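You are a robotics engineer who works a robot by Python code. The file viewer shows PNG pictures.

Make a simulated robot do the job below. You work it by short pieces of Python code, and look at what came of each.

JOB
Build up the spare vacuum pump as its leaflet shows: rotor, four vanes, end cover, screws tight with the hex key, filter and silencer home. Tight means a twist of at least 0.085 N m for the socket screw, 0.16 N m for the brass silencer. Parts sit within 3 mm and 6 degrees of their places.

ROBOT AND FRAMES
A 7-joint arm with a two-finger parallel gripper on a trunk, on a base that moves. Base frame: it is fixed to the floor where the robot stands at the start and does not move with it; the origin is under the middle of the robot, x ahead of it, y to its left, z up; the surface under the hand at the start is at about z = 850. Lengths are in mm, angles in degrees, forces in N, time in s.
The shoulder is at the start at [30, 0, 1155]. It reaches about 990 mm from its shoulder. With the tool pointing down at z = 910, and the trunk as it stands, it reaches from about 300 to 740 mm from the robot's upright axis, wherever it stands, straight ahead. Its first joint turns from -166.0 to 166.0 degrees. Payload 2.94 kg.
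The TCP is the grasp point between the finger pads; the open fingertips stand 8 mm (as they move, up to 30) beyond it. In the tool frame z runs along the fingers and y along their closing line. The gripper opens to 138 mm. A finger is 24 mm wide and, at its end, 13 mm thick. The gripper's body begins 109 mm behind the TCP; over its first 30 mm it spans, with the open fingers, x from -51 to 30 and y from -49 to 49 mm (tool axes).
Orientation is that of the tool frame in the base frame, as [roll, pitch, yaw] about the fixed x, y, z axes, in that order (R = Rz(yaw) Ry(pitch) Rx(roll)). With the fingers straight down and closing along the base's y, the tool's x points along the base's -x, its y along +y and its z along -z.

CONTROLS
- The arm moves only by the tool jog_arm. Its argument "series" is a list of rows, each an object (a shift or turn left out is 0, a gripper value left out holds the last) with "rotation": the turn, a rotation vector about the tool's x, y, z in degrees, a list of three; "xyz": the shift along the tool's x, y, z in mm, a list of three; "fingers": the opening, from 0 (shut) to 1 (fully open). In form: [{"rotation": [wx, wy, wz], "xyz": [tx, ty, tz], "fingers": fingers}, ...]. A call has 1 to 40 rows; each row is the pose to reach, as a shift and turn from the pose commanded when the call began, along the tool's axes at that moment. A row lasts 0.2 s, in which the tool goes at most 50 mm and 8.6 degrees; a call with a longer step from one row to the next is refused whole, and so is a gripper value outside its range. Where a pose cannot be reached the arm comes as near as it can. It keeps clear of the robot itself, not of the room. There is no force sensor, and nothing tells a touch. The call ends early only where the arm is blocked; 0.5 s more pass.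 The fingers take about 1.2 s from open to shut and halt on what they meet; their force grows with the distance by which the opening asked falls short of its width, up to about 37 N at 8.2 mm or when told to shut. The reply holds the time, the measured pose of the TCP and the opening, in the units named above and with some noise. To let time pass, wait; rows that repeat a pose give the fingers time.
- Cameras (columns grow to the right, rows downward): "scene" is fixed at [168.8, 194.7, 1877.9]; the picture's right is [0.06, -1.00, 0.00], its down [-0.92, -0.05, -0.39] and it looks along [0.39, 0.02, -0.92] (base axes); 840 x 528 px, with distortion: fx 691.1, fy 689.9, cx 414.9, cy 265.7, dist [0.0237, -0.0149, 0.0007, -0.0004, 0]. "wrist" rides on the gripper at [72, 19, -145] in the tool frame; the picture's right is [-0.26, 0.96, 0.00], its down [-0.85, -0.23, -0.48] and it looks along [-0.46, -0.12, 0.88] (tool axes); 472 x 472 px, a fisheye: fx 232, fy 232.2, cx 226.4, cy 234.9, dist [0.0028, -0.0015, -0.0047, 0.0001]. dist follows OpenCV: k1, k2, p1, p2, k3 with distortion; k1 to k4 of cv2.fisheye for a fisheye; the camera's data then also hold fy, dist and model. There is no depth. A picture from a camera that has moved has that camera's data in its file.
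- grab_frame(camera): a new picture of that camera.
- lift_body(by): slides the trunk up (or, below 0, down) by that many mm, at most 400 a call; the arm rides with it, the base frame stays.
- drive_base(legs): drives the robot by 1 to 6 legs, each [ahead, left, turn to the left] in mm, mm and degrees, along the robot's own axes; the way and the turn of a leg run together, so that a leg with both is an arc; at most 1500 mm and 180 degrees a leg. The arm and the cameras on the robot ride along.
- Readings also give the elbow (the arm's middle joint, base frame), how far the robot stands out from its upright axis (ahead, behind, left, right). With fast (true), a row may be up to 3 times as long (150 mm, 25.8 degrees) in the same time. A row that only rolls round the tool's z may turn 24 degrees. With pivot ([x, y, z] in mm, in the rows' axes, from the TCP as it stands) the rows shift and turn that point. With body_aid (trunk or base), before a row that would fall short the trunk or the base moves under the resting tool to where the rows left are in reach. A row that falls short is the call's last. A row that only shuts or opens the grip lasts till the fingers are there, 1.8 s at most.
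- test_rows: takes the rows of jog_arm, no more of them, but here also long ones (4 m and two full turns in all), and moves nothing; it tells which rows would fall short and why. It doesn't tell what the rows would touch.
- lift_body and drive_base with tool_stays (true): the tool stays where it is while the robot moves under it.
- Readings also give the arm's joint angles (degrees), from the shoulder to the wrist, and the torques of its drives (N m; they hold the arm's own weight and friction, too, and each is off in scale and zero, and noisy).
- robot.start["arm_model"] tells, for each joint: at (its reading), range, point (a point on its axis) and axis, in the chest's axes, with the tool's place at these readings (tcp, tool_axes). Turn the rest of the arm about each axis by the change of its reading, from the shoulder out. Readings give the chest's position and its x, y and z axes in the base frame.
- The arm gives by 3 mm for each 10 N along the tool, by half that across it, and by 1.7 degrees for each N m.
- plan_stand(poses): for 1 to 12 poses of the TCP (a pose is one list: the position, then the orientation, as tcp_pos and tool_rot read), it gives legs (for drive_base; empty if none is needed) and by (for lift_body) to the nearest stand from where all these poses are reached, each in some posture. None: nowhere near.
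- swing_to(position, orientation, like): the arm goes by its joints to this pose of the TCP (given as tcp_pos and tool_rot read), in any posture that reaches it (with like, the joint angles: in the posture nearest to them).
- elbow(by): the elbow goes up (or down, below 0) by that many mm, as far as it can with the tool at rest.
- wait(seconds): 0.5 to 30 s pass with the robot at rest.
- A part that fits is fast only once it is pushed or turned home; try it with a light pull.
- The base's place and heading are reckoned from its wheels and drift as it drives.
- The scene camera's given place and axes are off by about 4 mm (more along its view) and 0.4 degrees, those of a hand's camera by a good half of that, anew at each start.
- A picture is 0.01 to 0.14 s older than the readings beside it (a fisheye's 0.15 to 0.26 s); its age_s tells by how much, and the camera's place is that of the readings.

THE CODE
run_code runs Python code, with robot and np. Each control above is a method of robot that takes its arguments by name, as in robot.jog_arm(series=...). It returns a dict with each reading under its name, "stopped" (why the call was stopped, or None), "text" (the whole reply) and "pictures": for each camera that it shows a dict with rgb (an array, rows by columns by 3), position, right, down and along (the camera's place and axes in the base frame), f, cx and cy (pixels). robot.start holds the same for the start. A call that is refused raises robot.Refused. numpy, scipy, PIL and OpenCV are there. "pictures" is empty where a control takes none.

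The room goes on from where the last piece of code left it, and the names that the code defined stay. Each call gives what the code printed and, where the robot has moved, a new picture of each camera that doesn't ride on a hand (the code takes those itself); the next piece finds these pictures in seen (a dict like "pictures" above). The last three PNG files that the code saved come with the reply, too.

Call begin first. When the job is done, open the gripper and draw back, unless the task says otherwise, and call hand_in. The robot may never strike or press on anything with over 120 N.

Request:
begin()

```text
The code runs in /workdir/runs/start0.
time_s: 0.0
tcp_pos: [224.3, 370.8, 1191.8]
tool_rot: [-179.9, 0.1, -180.0]
grip_width: 138.0
joint angles: [-12.7, 9.4, 55.8, 97.4, -7.9, 77.4, 70.0]
joint torques: [-0.34, -8.41, 1.12, -8.28, 0.03, 0.0, 0.01]
elbow: [98.5, 46.1, 1507.0]
trunk travel left (down, up): [-375.0, 79.0]
robot x, y, heading: [0.6, 0.8, 0.3]
stands out: [283.0, 283.0, 464.0, 283.0]
chest position: [0.1, 0.8, 1155.2]
chest axes: [[1.0, 0.0, 0.0], [0.0, 1.0, 0.0], [0.0, 0.0, 1.0]]
at 0 s; pictures: scene
```

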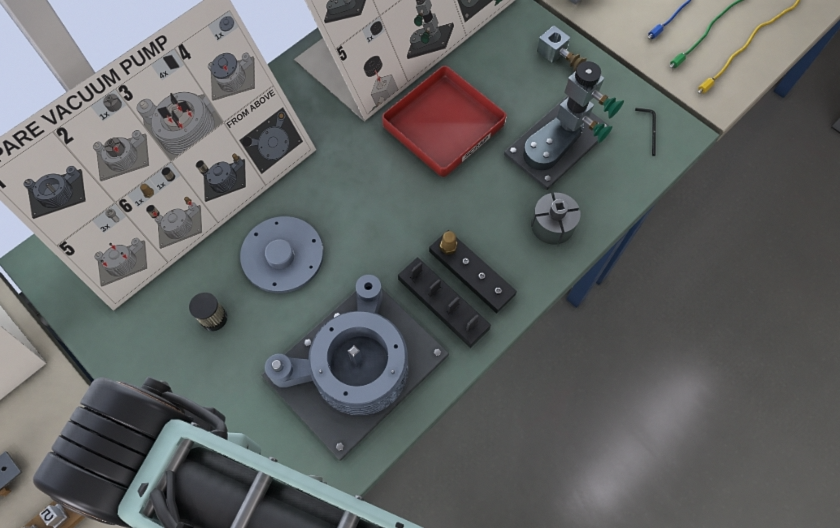

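```python
import numpy as np, cv2, os
from PIL import Image
s=robot.start
for k,v in s.items():
    if k!='pictures': print(k,':',v)
for c,p in s['pictures'].items():
    print(c,{k:(v if k!='rgb' else v.shape) for k,v in p.items()})
r=robot.grab_frame(camera='wrist')
print(r['text'])
p=r['pictures']['wrist']
print({k:(v if k!='rgb' else v.shape) for k,v in p.items()})
Image.fromarray(p['rgb']).resize((944,944),Image.LANCZOS).save('w.png')
im=Image.fromarray(s['pictures']['scene']['rgb'])
im.crop((0,0,340,320)).resize((1360,1280),Image.LANCZOS).save('leaf.png')
im.crop((170,170,620,480)).resize((1350,930),Image.LANCZOS).save('parts.png')
print(os.listdir('.'))
```

```text
stopped : None
text : time_s: 0.0
tcp_pos: [224.3, 370.8, 1191.8]
tool_rot: [-179.9, 0.1, -180.0]
grip_width: 138.0
joint angles: [-12.7, 9.4, 55.8, 97.4, -7.9, 77.4, 70.0]
joint torques: [-0.34, -8.41, 1.12, -8.28, 0.03, 0.0, 0.01]
elbow: [98.5, 46.1, 1507.0]
trunk travel left (down, up): [-375.0, 79.0]
robot x, y, heading: [0.6, 0.8, 0.3]
stands out: [283.0, 283.0, 464.0, 283.0]
chest position: [0.1, 0.8, 1155.2]
chest axes: [[1.0, 0.0, 0.0], [0.0, 1.0, 0.0], [0.0, 0.0, 1.0]]
time_s : 0.0
tcp_pos : [224.3, 370.8, 1191.8]
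tool_rot : [-179.9, 0.1, -180.0]
grip_width : 138.0
joint angles : [-12.7, 9.4, 55.8, 97.4, -7.9, 77.4, 70.0]
joint torques : [-0.34, -8.41, 1.12, -8.28, 0.03, 0.0, 0.01]
elbow : [98.5, 46.1, 1507.0]
trunk travel left (down, up) : [-375.0, 79.0]
robot x, y, heading : [0.6, 0.8, 0.3]
stands out : [283.0, 283.0, 464.0, 283.0]
chest position : [0.1, 0.8, 1155.2]
chest axes : [[1.0, 0.0, 0.0], [0.0, 1.0, 0.0], [0.0, 0.0, 1.0]]
arm_model : {'at': [-12.74, 9.39, 55.81, 97.41, -7.95, 77.37, 69.95], 'range': [[-164.0, 164.0], [-84.0, 118.0], [-147.0, 147.0], [2.0, 147.0], [-164.0, 164.0], [-115.0, 115.0], [-172.0, 172.0]], 'point': [[30.0, 0.0, -140.0], [30.0, 0.0, 0.0], [47.2, 3.9, 106.6], [99.5, 44.7, 352.0], [144.0, 152.7, 360.7], [223.7, 370.9, 308.8], [223.7, 371.0, 238.8]], 'axis': [[0.0, 0.0, -1.0], [-0.2206, 0.9754, 0.0], [0.1591, 0.036, 0.9866], [-0.92, 0.368, 0.135], [0.3347, 0.9167, -0.2181], [-0.9393, 0.343, 0.0], [0.0002, 0.0006, -1.0]], 'slides': [False, False, False, False, False, False, False], 'tcp': [223.7, 371.1, 36.8], 'tool_axes': [[-1.0, 0.0002, -0.0002], [0.0002, 1.0, 0.0006], [0.0002, 0.0006, -1.0]]}
scene {'position': array([ 168.8,  194.7, 1877.9]), 'right': array([ 0.0567, -0.9984,  0.    ]), 'down': array([-0.9188, -0.0522, -0.3913]), 'along': array([ 0.3906,  0.0222, -0.9203]), 'f': 691.1, 'cx': 414.9, 'cy': 265.7, 'fy': 689.9, 'dist': array([ 0.0237, -0.0149,  0.0007, -0.0004,  0.    ]), 'model': 'radial', 'age_s': 0.049, 'rgb': (528, 840, 3)}
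wrist {'position': array([ 152.8,  391. , 1336.5]), 'right': array([0.2629, 0.9648, 0.002 ]), 'down': array([ 0.8486, -0.2322,  0.4752]), 'along': array([ 0.4589, -0.1233, -0.8799]), 'f': 232.0, 'cx': 226.4, 'cy': 234.9, 'fy': 232.2, 'dist': array([ 0.0028, -0.0015, -0.0047,  0.0001]), 'model': 'fisheye', 'age_s': 0.178, 'rgb': (472, 472, 3)}
taken
{'position': array([ 152.8,  391. , 1336.5]), 'right': array([0.2629, 0.9648, 0.002 ]), 'down': array([ 0.8486, -0.2322,  0.4752]), 'along': array([ 0.4589, -0.1233, -0.8799]), 'f': 232.0, 'cx': 226.4, 'cy': 234.9, 'fy': 232.2, 'dist': array([ 0.0028, -0.0015, -0.0047,  0.0001]), 'model': 'fisheye', 'age_s': 0.178, 'rgb': (472, 472, 3)}
['now.json', '.link', 'leaf.png', '.new', 'parts.png', '.mark', 'w.png', '.shown', 'printed.txt', 'pics']
at 0 s; pictures: w.png, leaf.png, parts.png
```

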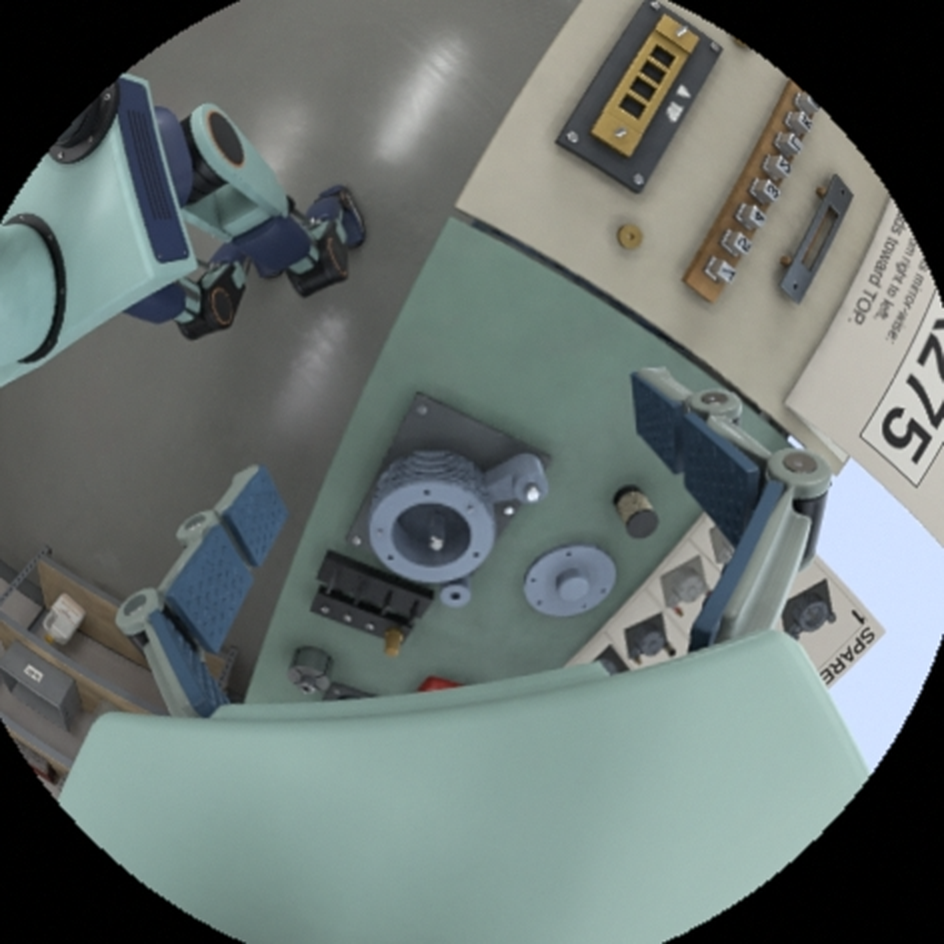

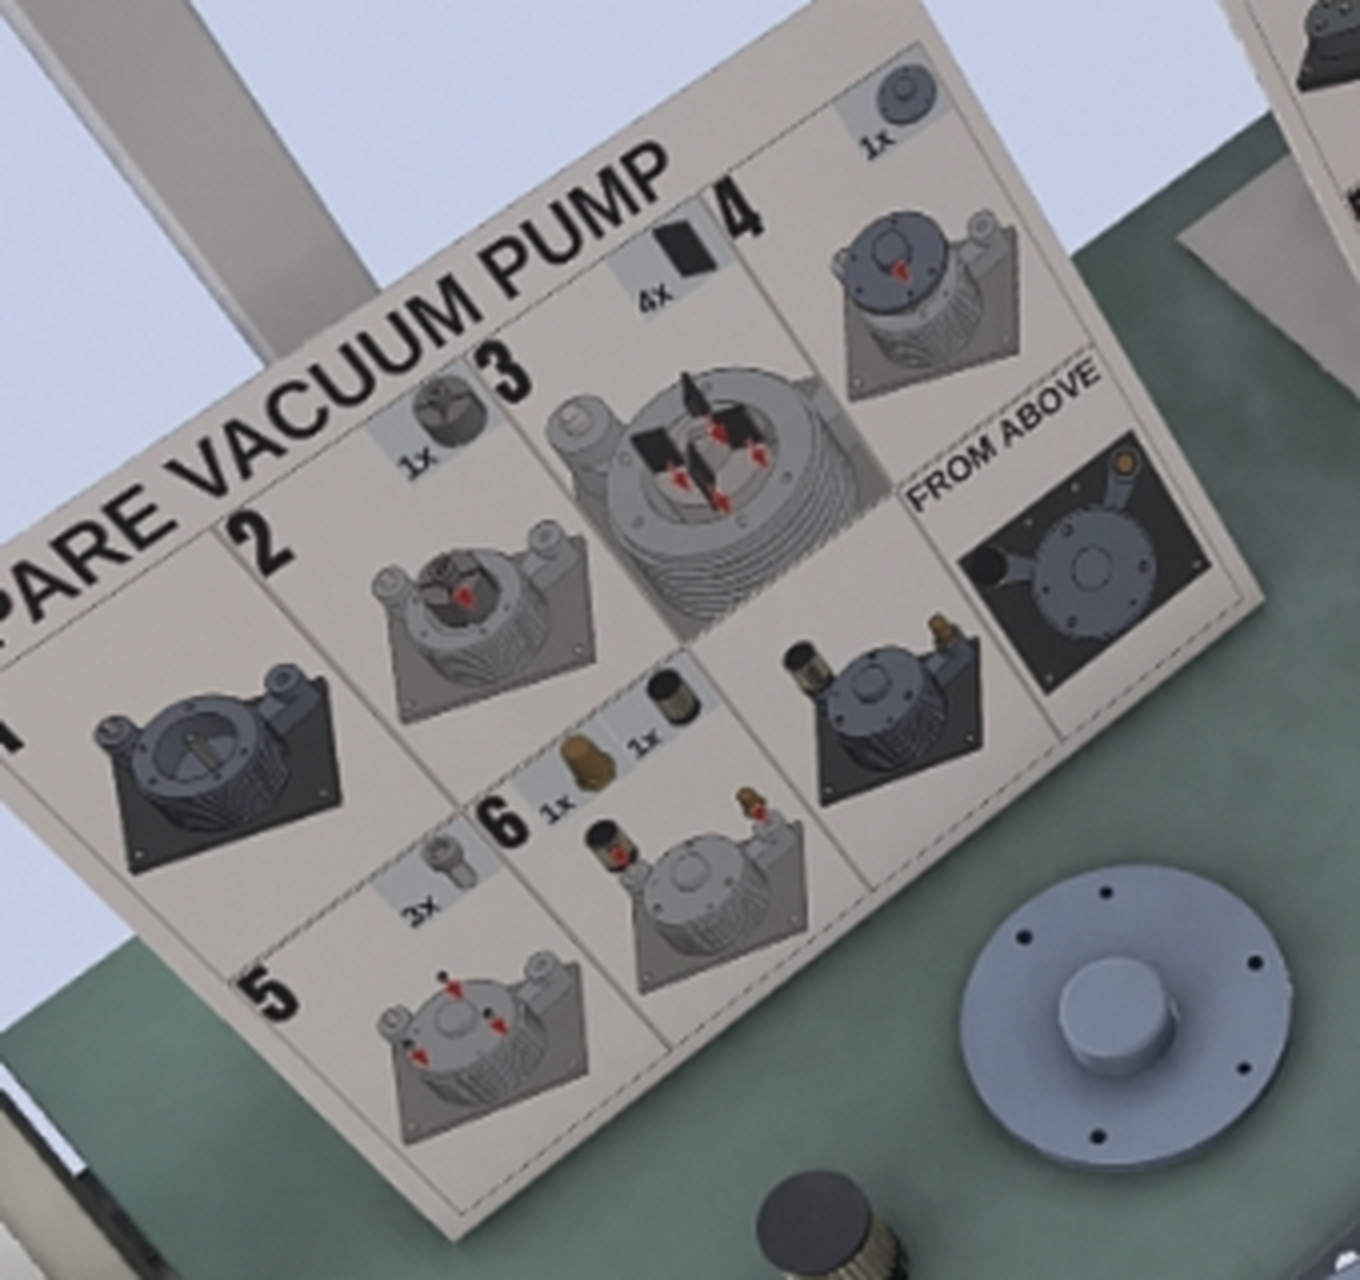

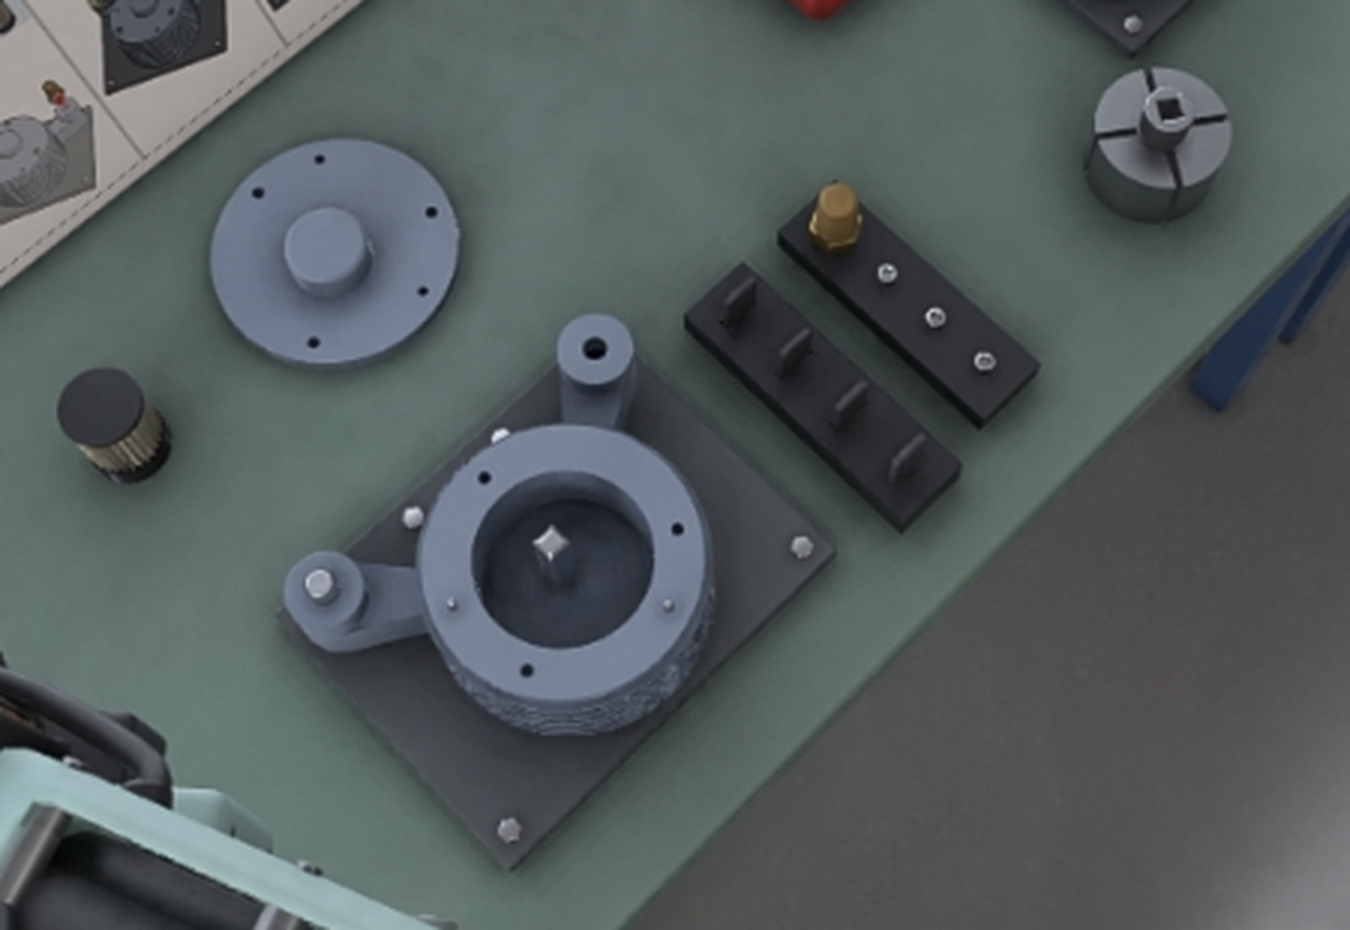

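```python
helpers = r'''
import numpy as np, cv2, os, time, pickle
from PIL import Image, ImageDraw
from scipy.spatial.transform import Rotation as Ro
from scipy.optimize import least_squares
np.set_printoptions(precision=2,suppress=True,linewidth=160)
def camR(p):
    M=np.array([p['right'],p['down'],p['along']],float)
    U,_,Vt=np.linalg.svd(M); return U@Vt
def proj(p,X):
    X=np.atleast_2d(np.asarray(X,float))
    c=(X-p['position'])@camR(p).T
    d=p['dist']
    if p['model']=='fisheye':
        r=np.hypot(c[:,0],c[:,1]); th=np.arctan2(r,c[:,2])
        td=th*(1+d[0]*th**2+d[1]*th**4+d[2]*th**6+d[3]*th**8)
        s=td/np.maximum(r,1e-9)
        x=c[:,0]*s;y=c[:,1]*s
    else:
        a=c[:,0]/c[:,2];b=c[:,1]/c[:,2];r2=a*a+b*b
        k=1+d[0]*r2+d[1]*r2**2+d[4]*r2**3
        x=a*k+2*d[2]*a*b+d[3]*(r2+2*a*a);y=b*k+d[2]*(r2+2*b*b)+2*d[3]*a*b
    return np.c_[p['f']*x+p['cx'],p['fy']*y+p['cy']]
def ray(p,uv):
    uv=np.atleast_2d(np.asarray(uv,float))
    x=(uv[:,0]-p['cx'])/p['f'];y=(uv[:,1]-p['cy'])/p['fy'];d=p['dist']
    if p['model']=='fisheye':
        td=np.hypot(x,y);th=td.copy()
        for i in range(20):
            th=td/(1+d[0]*th**2+d[1]*th**4+d[2]*th**6+d[3]*th**8)
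        s=np.sin(th)/np.maximum(td,1e-9)
        c=np.c_[x*s,y*s,np.cos(th)]
    else:
        a=x.copy();b=y.copy()
        for i in range(20):
            r2=a*a+b*b;k=1+d[0]*r2+d[1]*r2**2+d[4]*r2**3
            a=(x-(2*d[2]*a*b+d[3]*(r2+2*a*a)))/k;b=(y-(d[2]*(r2+2*b*b)+2*d[3]*a*b))/k
        c=np.c_[a,b,np.ones_like(a)];c/=np.linalg.norm(c,axis=1)[:,None]
    return c@camR(p)
def onz(p,uv,z):
    d=ray(p,uv);t=(z-p['position'][2])/d[:,2]
    o=p['position']+d*t[:,None]
    return o[0] if len(o)==1 else o
def tri(obs):
    A=np.zeros((3,3));b=np.zeros(3)
    for p,uv in obs:
        d=ray(p,uv)[0];M=np.eye(3)-np.outer(d,d);A+=M;b+=M@p['position']
    X=np.linalg.solve(A,b)
    return X,[np.round(proj(p,X)[0]-np.array(uv),1).tolist() for p,uv in obs]
def RR(rpy): return Ro.from_euler('xyz',rpy,degrees=True).as_matrix()
def rpy(R): return Ro.from_matrix(R).as_euler('xyz',degrees=True)
def Rz(a): return Ro.from_euler('z',a,degrees=True).as_matrix()
def Ry(a): return Ro.from_euler('y',a,degrees=True).as_matrix()
def Rx(a): return Ro.from_euler('x',a,degrees=True).as_matrix()
RD=np.diag([-1.,1,-1])
def down(a,tilt=0): return Rz(a)@RD@Ry(tilt)
def crop(p,c,h,sc,name=None,grid=0,marks=None,gain=1.0):
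    im=p['rgb'] if isinstance(p,dict) else p
    if np.isscalar(h): h=(h,h)
    x0=int(round(c[0]-h[0]));y0=int(round(c[1]-h[1]));w=int(2*h[0]);hh=int(2*h[1])
    M=np.array([[sc,0,-(x0-0.5)*sc-0.5],[0,sc,-(y0-0.5)*sc-0.5]],float)
    o=cv2.warpAffine(im,M,(int(w*sc),int(hh*sc)),flags=cv2.INTER_CUBIC)
    if gain!=1: o=(255*(o/255.)**(1/gain)).astype(np.uint8)
    o=np.ascontiguousarray(o)
    if grid:
        for x in range((x0//grid+1)*grid,x0+w,grid):
            X=int(round(M[0,0]*x+M[0,2]));cv2.line(o,(X,0),(X,8),(255,255,0),1);cv2.putText(o,str(x),(X-12,20),0,0.4,(255,255,0),1)
            for y in range((y0//grid+1)*grid,y0+hh,grid):
                Y=int(round(M[1,1]*y+M[1,2]));cv2.circle(o,(X,Y),1,(255,255,0),-1)
        for y in range((y0//grid+1)*grid,y0+hh,grid):
            Y=int(round(M[1,1]*y+M[1,2]));cv2.line(o,(0,Y),(8,Y),(255,255,0),1);cv2.putText(o,str(y),(10,Y+4),0,0.4,(255,255,0),1)
    if marks is not None:
        for m in np.atleast_2d(marks):
            cv2.circle(o,(int(round((M[0,0]*m[0]+M[0,2])*16)),int(round((M[1,1]*m[1]+M[1,2])*16))),16,(255,0,0),-1,cv2.LINE_AA,4)
    if name: Image.fromarray(o).save(name)
    return o
def save(o,name): Image.fromarray(o).save(name)
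'''
open('h1.py','w').write(helpers); exec(helpers)
S0=robot.start['pictures']['scene']; W0=p
for n,uv,z in [('house',(358,357),910),('shaft',(353.5,351),910),('rotor',(557,213),890),('cover',(281,254),856),('filter',(204,306),890),('sil',(449,238),885),('s1',(466,261),870),('s3',(498,290),870),('v1',(417,269),875),('v4',(472,323),875),('key',(654,130),852),('keyS',(637,109),852),('edge1',(362,497),850),('edge2',(718,135),850),('leaf1',(114,309),850),('leaf2',(316,151),850),('plate a',(339,459),858),('plate b',(448,353),858),('plate c',(262,376),858)]:
    print(n,onz(S0,uv,z))
print(tri([(S0,(353.5,351)),(W0,(218,271.5))]))
print(tri([(S0,(368.5,286)),(W0,(227.5,297.5))]))
print(tri([(S0,(339.7,446.7)),(W0,(211,205))]))
crop(S0,(590,130),(110,110),6,'a.png',grid=20)
```

```text
house [432.17 291.7  910.  ]
shaft [440.7  298.99 910.  ]
rotor [692.97  -3.85 890.  ]
cover [610.88 436.64 856.  ]
filter [503.9  533.11 890.  ]
sil [641.14 167.29 885.  ]
s1 [609.35 138.39 870.  ]
s3 [562.77  87.16 870.  ]
v1 [589.04 215.27 875.  ]
v4 [504.63 126.7  875.  ]
key [ 887.02 -184.86  852.  ]
keyS [ 929.99 -158.15  852.  ]
edge1 [246.35 273.81 850.  ]
edge2 [ 884.02 -296.15  850.  ]
leaf1 [504.76 686.13 850.  ]
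leaf2 [811.97 403.31 850.  ]
plate a [295.28 310.55 858.  ]
plate b [460.29 160.83 858.  ]
plate c [409.14 437.84 858.  ]
(array([430.28, 296.13, 952.19]), [[-1.1, -1.1], [-0.9, -0.5]])
(array([541.42, 286.88, 916.09]), [[-1.1, -0.8], [-0.7, -0.3]])
(array([312.99, 311.57, 873.2 ]), [[-1.2, -2.0], [-1.2, -1.0]])
at 0 s; pictures: a.png
```

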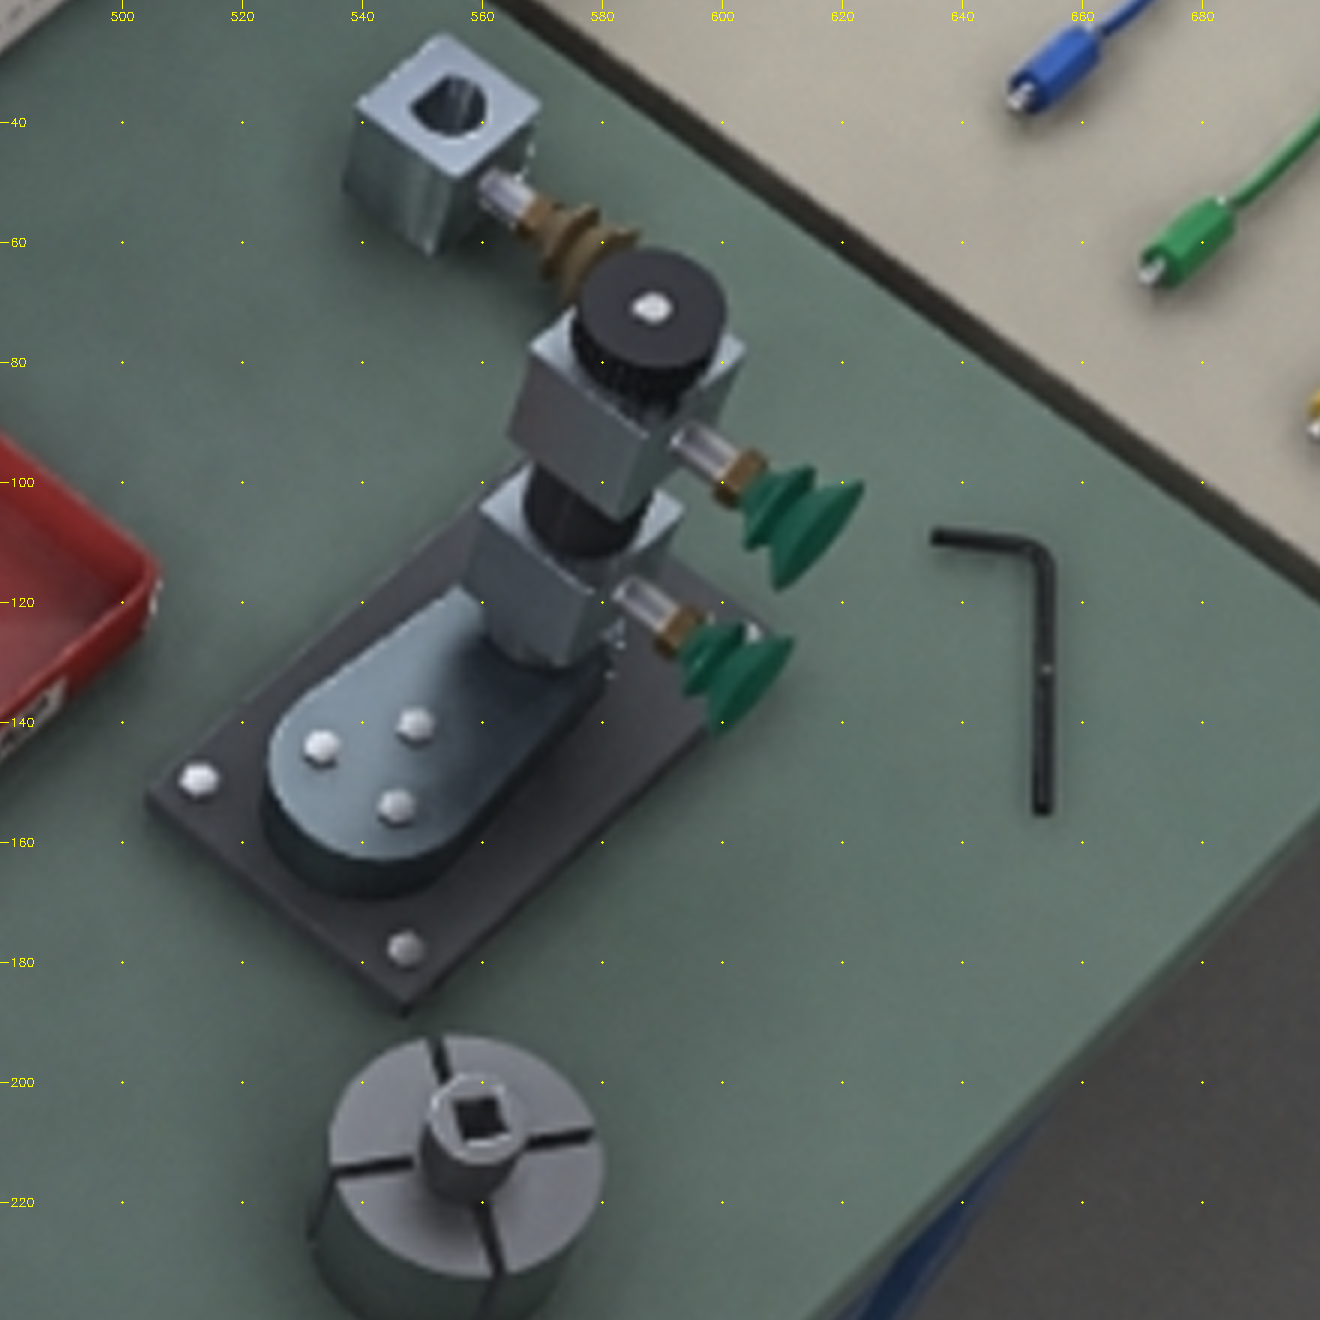

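```python
r=robot.grab_frame(camera='wrist'); print({k:v for k,v in r.items() if k!='pictures'})
for i in range(4):
    p=robot.grab_frame(camera='wrist')['pictures']['wrist']; print(p['position'],p['right']*100,p['along']*100,p['age_s'])
for i in range(4):
    r=robot.wait(seconds=0.5); print(r['time_s'],r['tcp_pos'],r['tool_rot'],r['joint angles'],r['joint torques'],r['chest position'],r['grip_width'])
print(r['text'])
ps=[[430,292,950,180,0,180],[693,-4,900,180,0,180],[611,437,880,180,0,180],[504,533,880,180,0,180],[887,-185,860,180,0,180]]
print(robot.plan_stand(poses=ps))
```

```text
{'stopped': None, 'text': 'taken', 'taken': ''}
[ 152.8  391.  1336.5] [26.29 96.48  0.2 ] [ 45.89 -12.33 -87.99] 0.178
[ 152.8  391.  1336.5] [26.29 96.48  0.2 ] [ 45.89 -12.33 -87.99] 0.178
[ 152.8  391.  1336.5] [26.29 96.48  0.2 ] [ 45.89 -12.33 -87.99] 0.178
[ 152.8  391.  1336.5] [26.29 96.48  0.2 ] [ 45.89 -12.33 -87.99] 0.178
0.5 [224.3, 370.8, 1191.8] [-179.9, 0.1, -180.0] [-12.7, 9.4, 55.8, 97.4, -7.9, 77.4, 69.9] [-0.12, -8.48, 1.33, -8.1, 0.0, 0.02, -0.01] [0.1, 0.8, 1155.2] 138.0
1.0 [224.3, 370.8, 1191.8] [-179.9, 0.1, -180.0] [-12.7, 9.4, 55.8, 97.4, -7.9, 77.4, 70.0] [-0.33, -8.38, 1.02, -8.16, 0.03, -0.01, 0.01] [0.1, 0.8, 1155.2] 138.0
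1.5 [224.3, 370.8, 1191.8] [-179.9, 0.1, -180.0] [-12.7, 9.4, 55.8, 97.4, -7.9, 77.4, 70.0] [-0.36, -8.4, 1.11, -8.11, 0.03, -0.03, -0.01] [0.1, 0.8, 1155.2] 138.0
2.0 [224.3, 370.8, 1191.8] [-179.9, 0.1, -180.0] [-12.7, 9.4, 55.8, 97.4, -7.9, 77.4, 70.0] [-0.33, -8.2, 1.02, -8.13, 0.03, 0.01, -0.02] [0.1, 0.8, 1155.2] 138.0
time_s: 2.0
tcp_pos: [224.3, 370.8, 1191.8]
tool_rot: [-179.9, 0.1, -180.0]
grip_width: 138.0
joint angles: [-12.7, 9.4, 55.8, 97.4, -7.9, 77.4, 70.0]
joint torques: [-0.33, -8.2, 1.02, -8.13, 0.03, 0.01, -0.02]
elbow: [98.5, 46.1, 1507.0]
trunk travel left (down, up): [-375.0, 79.0]
robot x, y, heading: [0.6, 0.8, 0.3]
stands out: [283.0, 283.0, 464.0, 283.0]
chest position: [0.1, 0.8, 1155.2]
chest axes: [[1.0, 0.0, 0.0], [0.0, 1.0, 0.0], [0.0, 0.0, 1.0]]
{'stopped': None, 'text': 'legs: [[300.0, -75.0, 0.0]]\nby: 0.0', 'legs': [[300.0, -75.0, 0.0]], 'by': 0.0, 'pictures': {}}
at 2 s; pictures: scene
```

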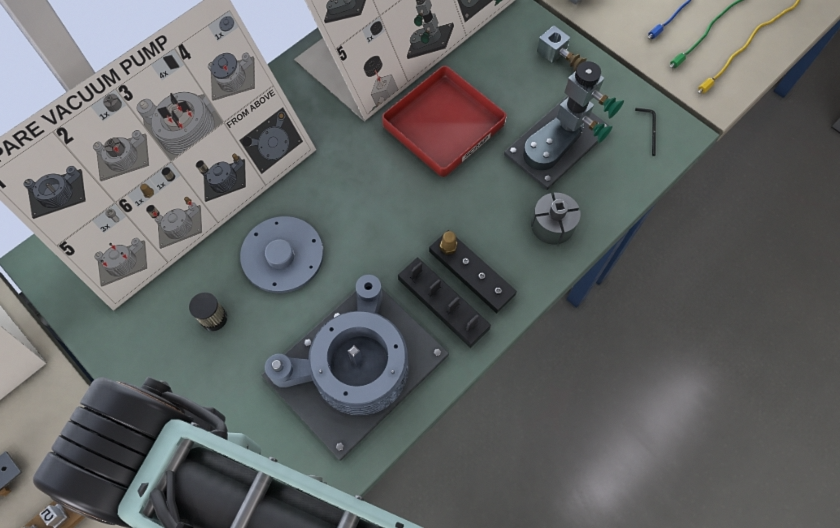

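```python
h2 = r'''
class G: pass
g=G(); g.f=1.0; g.log=[]
def upd(r):
    g.r=r; g.P=np.array(r['tcp_pos'],float); g.R=RR(r['tool_rot']); g.w=r['grip_width']; g.q=np.array(r['joint angles']); g.tq=np.array(r['joint torques'])
    return r
def sync(): g.Pc=g.P.copy(); g.Rc=g.R.copy()
def err():
    return g.P-g.Pc, Ro.from_matrix(g.R@g.Rc.T).as_rotvec(degrees=True)
def st(tag=''):
    e,w=err()
    print(tag,'t',g.r['time_s'],'P',g.P,'rpy',g.r['tool_rot'],'w',g.w,'e',e,w,'q',g.q,'tq',g.tq,'cz',g.r['chest position'][2],('STOP '+str(g.r['stopped'])) if g.r['stopped'] else '')
def rows_to(poses,f=None):
    rows=[]
    for P,R in poses:
        d={'xyz':(g.Rc.T@(P-g.Pc)).tolist(),'rotation':Ro.from_matrix(g.Rc.T@R).as_rotvec(degrees=True).tolist()}
        if f is not None: d['fingers']=float(f)
        rows.append(d)
    return rows
def run(poses,f=None,**kw):
    for i in range(0,len(poses),40):
        ch=poses[i:i+40]
        r=upd(robot.jog_arm(series=rows_to(ch,f),**kw))
        if r['stopped']:
            print('STOPPED',r['stopped']); sync(); raise RuntimeError('stopped')
        g.Pc=np.array(ch[-1][0],float); g.Rc=ch[-1][1].copy()
    return r
def path(P0,R0,P,R,v=30,w=7,ease=True):
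    rv=Ro.from_matrix(R@R0.T).as_rotvec(); a=np.degrees(np.linalg.norm(rv))
    n=max(1,int(np.ceil(max(np.linalg.norm(P-P0)/v,a/w)-1e-6)))
    ts=np.arange(1,n+1)/n
    if ease and n>2:
        wts=np.r_[0.35,0.7,np.ones(n-1),0.7,0.35]; ts=np.cumsum(wts)/wts.sum()
    return [(P0+(P-P0)*t,Ro.from_rotvec(rv*t).as_matrix()@R0) for t in ts]
def move(P=None,R=None,v=30,w=7,f=None,hold=0,**kw):
    P=g.Pc.copy() if P is None else np.array(P,float); R=g.Rc.copy() if R is None else R
    ps=path(g.Pc,g.Rc,P,R,v,w); ps+= [ps[-1]]*hold
    return run(ps,f,**kw)
def test(P,R):
    return robot.test_rows(series=rows_to([(np.array(P,float),R)]))['text']
def rel(d,**kw): return move(g.Pc+np.array(d,float),**kw)
def grip(wmm):
    g.f=float(np.clip(wmm/138,0,1))
    return upd(robot.jog_arm(series=[{'fingers':g.f}]))
def wait(s=0.5): return upd(robot.wait(seconds=s))
PICS={}
def snap(name=None,cam='wrist',settle=0.5):
    if settle: wait(settle)
    p=dict(robot.grab_frame(camera=cam)['pictures'][cam]); p['P']=g.P.copy(); p['R']=g.R.copy(); p['w']=g.w; p['q']=g.q.copy()
    if name: PICS[name]=p
    return p
def big(p,name,sc=2): Image.fromarray(p['rgb']).resize((int(p['rgb'].shape[1]*sc),int(p['rgb'].shape[0]*sc)),Image.LANCZOS).save(name)
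'''
open('h2.py','w').write(h2); exec(h2)
upd(robot.drive_base(legs=[[197,-125,0],[0,0,48]])); sync(); print(g.r['text'])
```

```text
time_s: 6.0
tcp_pos: [78.3, 289.3, 1191.3]
tool_rot: [-179.9, 0.1, -132.9]
grip_width: 138.0
joint angles: [-12.8, 9.4, 55.8, 97.4, -8.0, 77.4, 70.0]
joint torques: [0.04, -8.94, 1.2, -8.16, 0.13, -0.09, -0.03]
elbow: [234.7, -25.2, 1507.4]
trunk travel left (down, up): [-375.0, 79.0]
robot x, y, heading: [198.2, -131.1, 46.9]
stands out: [283.0, 283.0, 464.0, 283.0]
chest position: [199.8, -127.8, 1154.9]
chest axes: [[0.6801, 0.7331, -0.0002], [-0.7331, 0.6801, 0.0001], [0.0002, 0.0001, 1.0]]
at 6 s; pictures: scene
```

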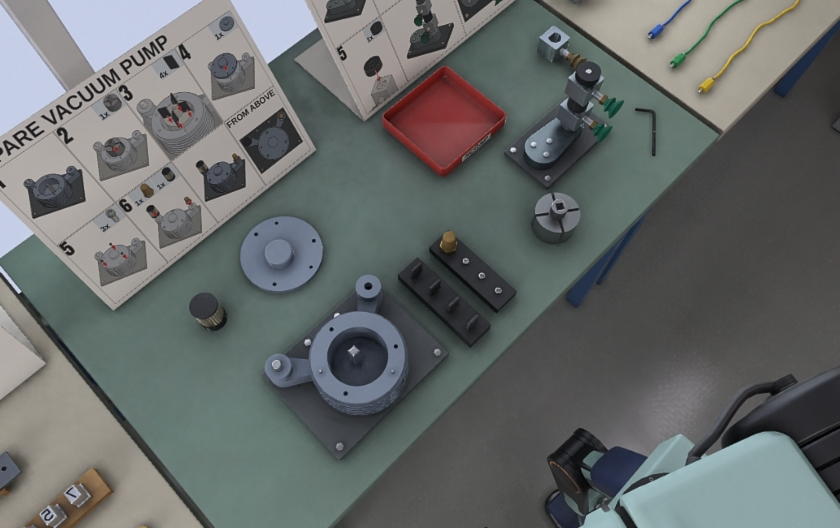

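```python
S1=dict(robot.grab_frame(camera='scene')['pictures']['scene'])
fr=[S1['rgb'].astype(float)]
for i in range(7):
    wait(0.5); fr.append(robot.grab_frame(camera='scene')['pictures']['scene']['rgb'].astype(float))
print('noise',np.std(fr[0]-fr[1]))
S1['rgb']=np.mean(fr,0).round().astype(np.uint8); PICS['S1']=S1
print(test([430,292,1060],down(48)))
move([430,292,1191],down(48)); st()
move([430,292,1060],down(48)); st()
p=snap('p1'); st(); big(p,'w.png')
```

```text
noise 2.4709731211395582
every row is in reach
 t 13.0 P [ 430.7  291.9 1191.3] rpy [179.9, 0.0, -132.3] w 138.0 e [ 0.7 -0.1  0.3] [ 0.07  0.07 -0.3 ] q [14.3 12.5 34.6 91.4 -7.  78.4 20.4] tq [ -0.43 -12.35   1.13  -7.71  -0.06  -0.06   0.03] cz 1154.9 
 t 14.9 P [ 431.3  292.8 1058.7] rpy [179.9, 0.0, -132.3] w 138.0 e [ 1.3  0.8 -1.3] [ 0.07  0.07 -0.3 ] q [ 13.7  19.6  34.3 105.6 -12.7  58.7  25.1] tq [ -0.59 -13.47   1.66  -7.1   -0.01  -0.1    0.02] cz 1154.7 
 t 15.4 P [ 431.3  292.8 1059.2] rpy [179.9, 0.1, -132.3] w 138.0 e [ 1.3  0.8 -0.8] [ 0.14  0.01 -0.3 ] q [ 13.7  19.5  34.4 105.7 -12.6  58.6  25.1] tq [ -0.31 -13.6    1.67  -7.3    0.05   0.03  -0.02] cz 1154.7
at 15 s; pictures: scene, w.png
```

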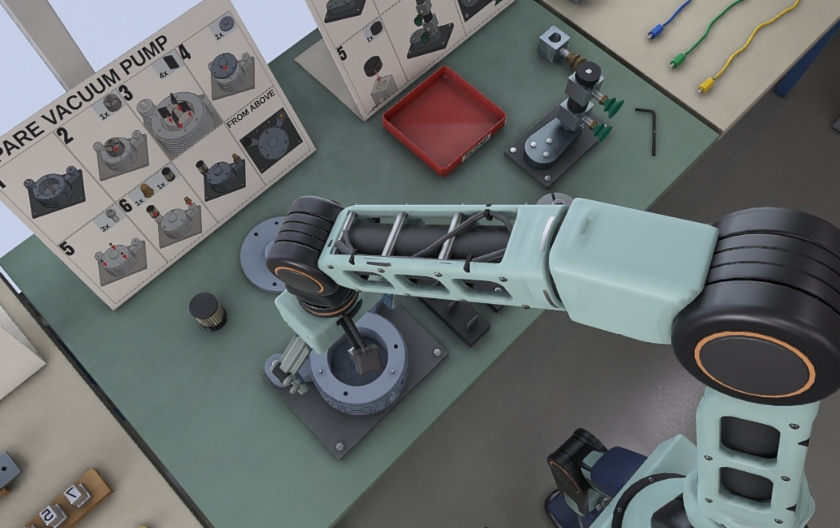

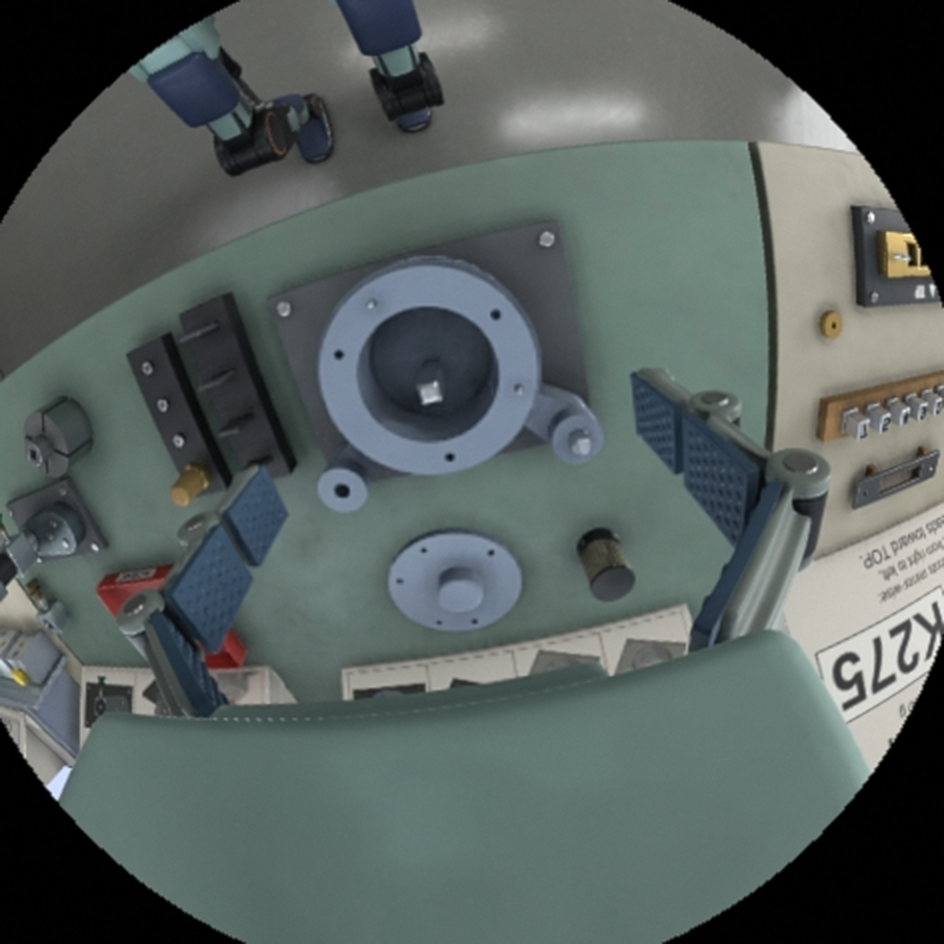

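```python
views=[('c0',[430,292,1000],down(48)),('c1',[430,292,1000],down(108)),('c2',[430,292,1000],down(168)),('c3',[430,292,1060],down(138)),('c4',[470,330,1010],down(48)),
('c5',[430,292,1000],down(-12)),('c6',[430,292,1000],down(-72)),('c7',[430,292,1060],down(-42)),('c8',[430,292,1010],down(48,20)),('c9',[430,292,1010],down(48,-20))]
for n,P,R in views:
    t=test(P,R)
    if 'every row' not in t: print(n,t); continue
    move(P,R,w=8); snap(n,settle=1.0); st(n)
ims=[PICS[n]['rgb'] for n,_,_ in views if n in PICS]
while len(ims)<12: ims.append(np.zeros_like(ims[0]))
save(np.vstack([np.hstack(ims[i:i+4]) for i in (0,4,8)]),'m.png')
```

```text
c0 t 17.2 P [429.3 291.8 998.4] rpy [179.9, 0.1, -132.3] w 138.0 e [-0.7 -0.2 -1.6] [ 0.14  0.01 -0.3 ] q [ 11.2  24.4  31.8 109.9 -16.4  50.1  28.3] tq [ -0.31 -14.11   1.99  -6.58   0.02   0.01  -0.04] cz 1154.7 
c1 t 20.6 P [428.9 293.  999.8] rpy [-180.0, 0.1, -72.1] w 138.0 e [-1.1  1.  -0.2] [ 0.1   0.03 -0.1 ] q [ 21.7  28.3  45.6 109.7 -25.3  52.4 -24.5] tq [ -0.05 -13.4    3.25  -6.41   0.     0.03  -0.02] cz 1155.0 
c2 t 24.0 P [429.4 293.3 999.6] rpy [-180.0, 0.1, -12.0] w 138.0 e [-0.6  1.3 -0.4] [0.02 0.1  0.  ] q [ 31.1  34.9  59.5 109.6 -36.1  56.6 -75.8] tq [ -0.23 -13.34   4.67  -5.91  -0.01   0.03  -0.01] cz 1156.1 
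c3 t 26.7 P [ 430.8  292.7 1060.2] rpy [179.8, 0.0, -41.8] w 138.0 e [0.8 0.7 0.2] [-0.15  0.13  0.2 ] q [ 30.2  26.3  56.9 105.6 -24.8  61.9 -54.9] tq [ -0.42 -12.22   3.57  -6.75  -0.01   0.02   0.  ] cz 1156.1 
c4 t 31.1 P [ 469.5  329.8 1008.3] rpy [-180.0, -0.1, -131.9] w 138.0 e [-0.5 -0.2 -1.7] [-0.07  0.07  0.1 ] q [ 11.2  31.4  32.2  97.6 -19.3  56.7  27. ] tq [ -0.27 -16.4    2.63  -6.98   0.02  -0.01   0.  ] cz 1153.4 
c5 t 34.7 P [430.7 292.7 998.7] rpy [-179.9, 0.1, 168.3] w 138.0 e [ 0.7  0.7 -1.3] [-0.12 -0.08  0.3 ] q [  0.5  22.8  18.8 109.5  -9.7  49.3  82.3] tq [ -0.22 -14.86   1.05  -6.68   0.    -0.01   0.01] cz 1153.4 
c6 t 38.2 P [429.7 291.2 999.4] rpy [-180.0, 0.0, 108.2] w 138.0 e [-0.3 -0.8 -0.6] [-0.   0.   0.2] q [ -8.2  21.8   7.9 109.8  -3.9  48.7 137.1] tq [ -0.33 -14.84   0.26  -6.91   0.02   0.    -0.04] cz 1154.5 
c7 t 40.9 P [ 431.5  292.5 1058.1] rpy [179.8, -0.1, 137.8] w 138.0 e [ 1.5  0.5 -1.9] [ 0.22 -0.06 -0.2 ] q [ -3.6  17.1  13.3 105.9  -4.5  57.3 108.1] tq [ -0.09 -13.96   0.44  -7.38   0.02  -0.04  -0.01] cz 1154.5 
c8 t 45.4 P [ 429.9  292.7 1009.1] rpy [179.9, -20.1, -132.0] w 138.0 e [-0.1  0.7 -0.9] [-0.01  0.14 -0.03] q [  7.8  37.6  29.2  89.6 -11.4  76.5  22.9] tq [ -0.17 -17.94   2.71  -6.21   0.24   0.65   0.01] cz 1154.1 
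c9 t 48.4 P [ 430.   292.9 1009.4] rpy [-180.0, 19.9, -132.1] w 138.0 e [ 0.   0.9 -0.6] [-0.07  0.07 -0.1 ] q [  5.8  12.1  26.3 126.9 -27.   25.7  41. ] tq [ -0.09 -11.29   0.74  -6.72  -0.15  -0.48  -0.04] cz 1154.0
at 48 s; pictures: scene, m.png
```

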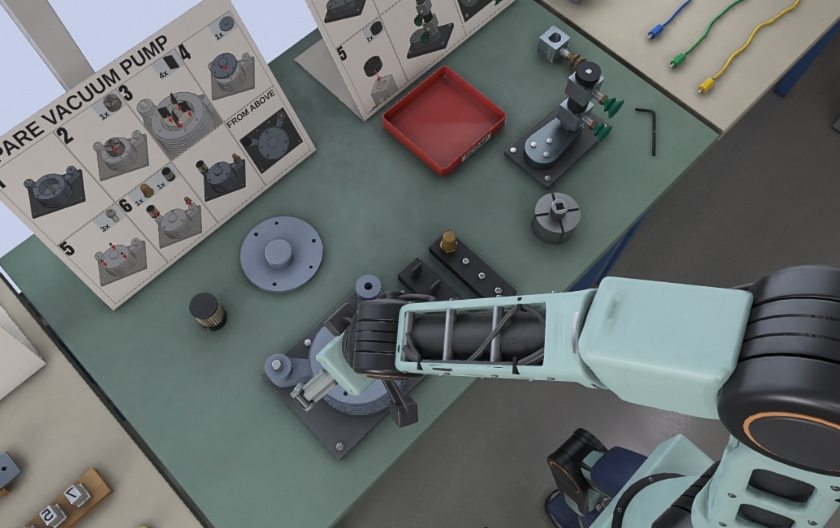

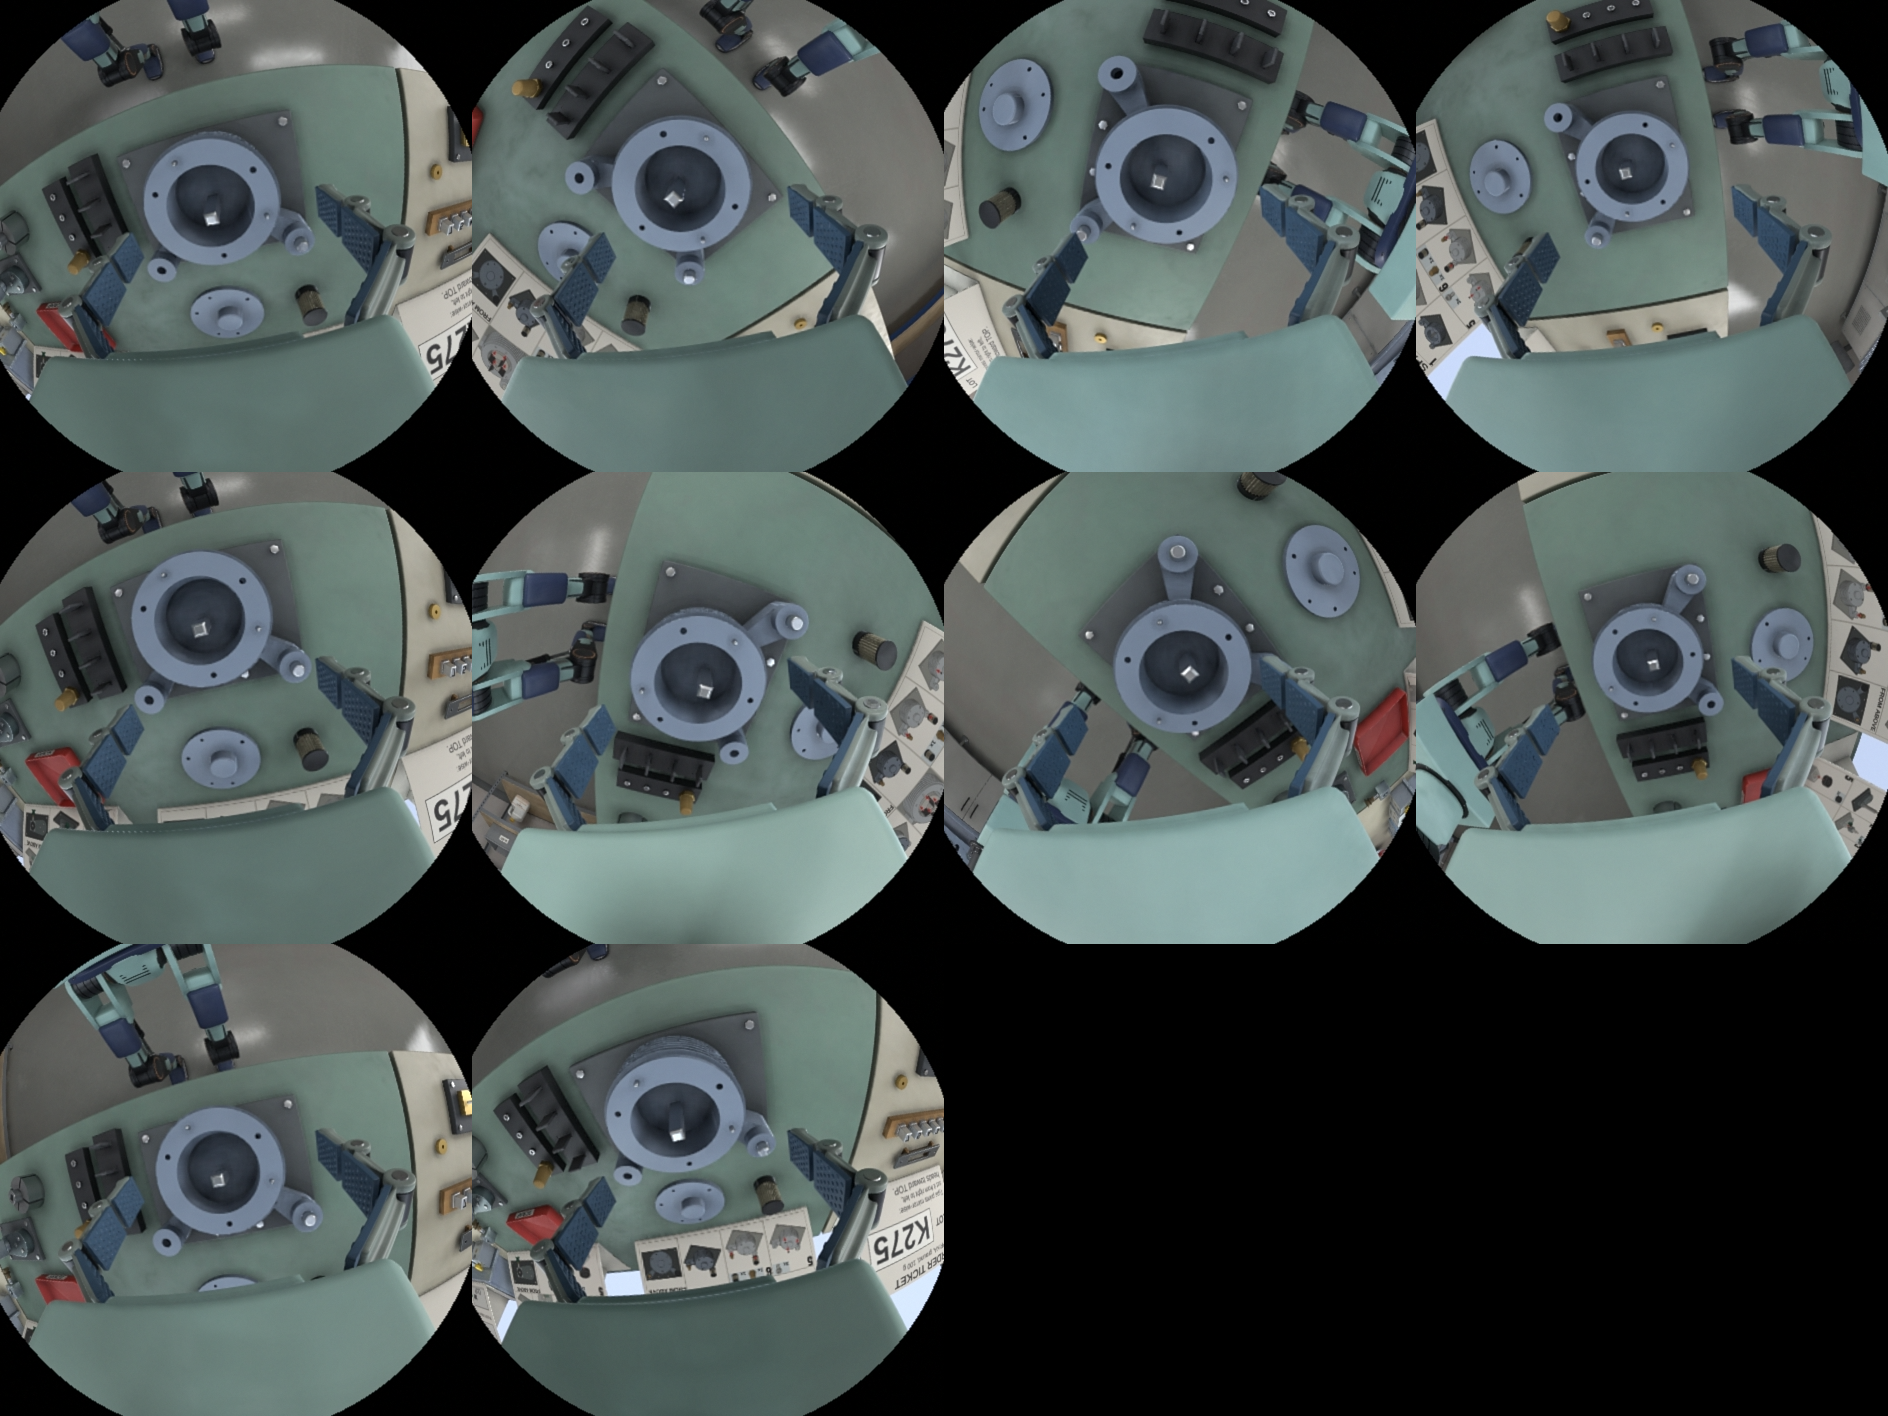

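```python
h3=r'''
def gray(p): return p['rgb'].astype(float).mean(2)
def blob(p,uv,srch=5,rad=4,dark=True):
    G_=gray(p); 
    if not dark: G_=255-G_
    x,y=int(round(uv[0])),int(round(uv[1])); m=srch+rad+4
    if x<m or y<m or x>=G_.shape[1]-m or y>=G_.shape[0]-m: return None
    D=cv2.GaussianBlur(G_,(0,0),rad*0.4)-cv2.GaussianBlur(G_,(0,0),rad*1.0)
    w=D[y-srch:y+srch+1,x-srch:x+srch+1]; j,i=np.unravel_index(w.argmin(),w.shape)
    c=np.array([x-srch+i,y-srch+j],float)
    yy,xx=np.mgrid[y-m:y+m+1,x-m:x+m+1]; W=G_[y-m:y+m+1,x-m:x+m+1]
    for it in range(4):
        d=np.hypot(xx-c[0],yy-c[1]); ring=W[(d>rad)&(d<rad+2)]; bg=np.median(ring); lo=W[d<rad].min()
        if bg-lo<8: return None
        wt=np.clip((bg-W)/(bg-lo)-0.2,0,0.55)*(d<=rad)
        c=np.array([(wt*xx).sum(),(wt*yy).sum()])/wt.sum()
    return c,bg-lo,np.std(ring),np.sqrt(wt.sum()/0.55/np.pi)
def corr(p,x):
    q=dict(p); M=camR(p)
    q['position']=p['position']+x[:3]@M
    M2=Ro.from_rotvec(x[3:6],degrees=True).as_matrix()@M
    q['right'],q['down'],q['along']=M2
    if len(x)>6: q['f']=p['f']*(1+x[6]/100); q['fy']=p['fy']*(1+x[6]/100)
    if len(x)>7: q['cx']=p['cx']+x[7]; q['cy']=p['cy']+x[8]
    return q
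'''
open('h3.py','w').write(h3); exec(h3)
p1=PICS['p1']
init={'hA':(169.3,177),'hB':(247.7,157),'hC':(224.7,228.5),'port':(171,245),'k1':(211.3,275),'k2':(245,276),'k3':(199.3,290.3),'k4':(219.7,310.7),'k5':(237,310.3)}
c0=PICS['c0']
X0={}
for k,uv in init.items():
    z=930 if k[0]=='h' else (910 if k=='port' else 857)
    X0[k]=onz(p1,uv,z)
X0['hA']=tri([(p1,init['hA']),(PICS['c2'],(1204-944,141))])[0];print(X0['hA'])
for n in ['p1','c0','c2','c6']:
    p=PICS[n]; print(n,p['R'].T@(p['position']-p['P']), (camR(p)@p['R']).round(3).tolist())
ims=[crop(PICS[n],(236,200),(200,180),2,marks=proj(PICS[n],np.array(list(X0.values())))) for n in ['c0','c2','c6','c9']]
save(np.vstack([np.hstack(ims[:2]),np.hstack(ims[2:])]),'m.png')
```

```text
[465.67 235.25 925.08]
p1 [  70.88   18.4  -145.79] [[-0.259, 0.966, -0.0], [-0.851, -0.228, -0.473], [-0.457, -0.122, 0.881]]
c0 [  70.56   17.75 -145.89] [[-0.261, 0.965, -0.0], [-0.849, -0.23, -0.475], [-0.459, -0.124, 0.88]]
c2 [  73.51   18.98 -144.63] [[-0.261, 0.965, 0.001], [-0.849, -0.229, -0.476], [-0.459, -0.125, 0.88]]
c6 [  71.43   21.59 -145.  ] [[-0.262, 0.965, 0.001], [-0.849, -0.23, -0.475], [-0.458, -0.126, 0.88]]
at 48 s; pictures: m.png
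```

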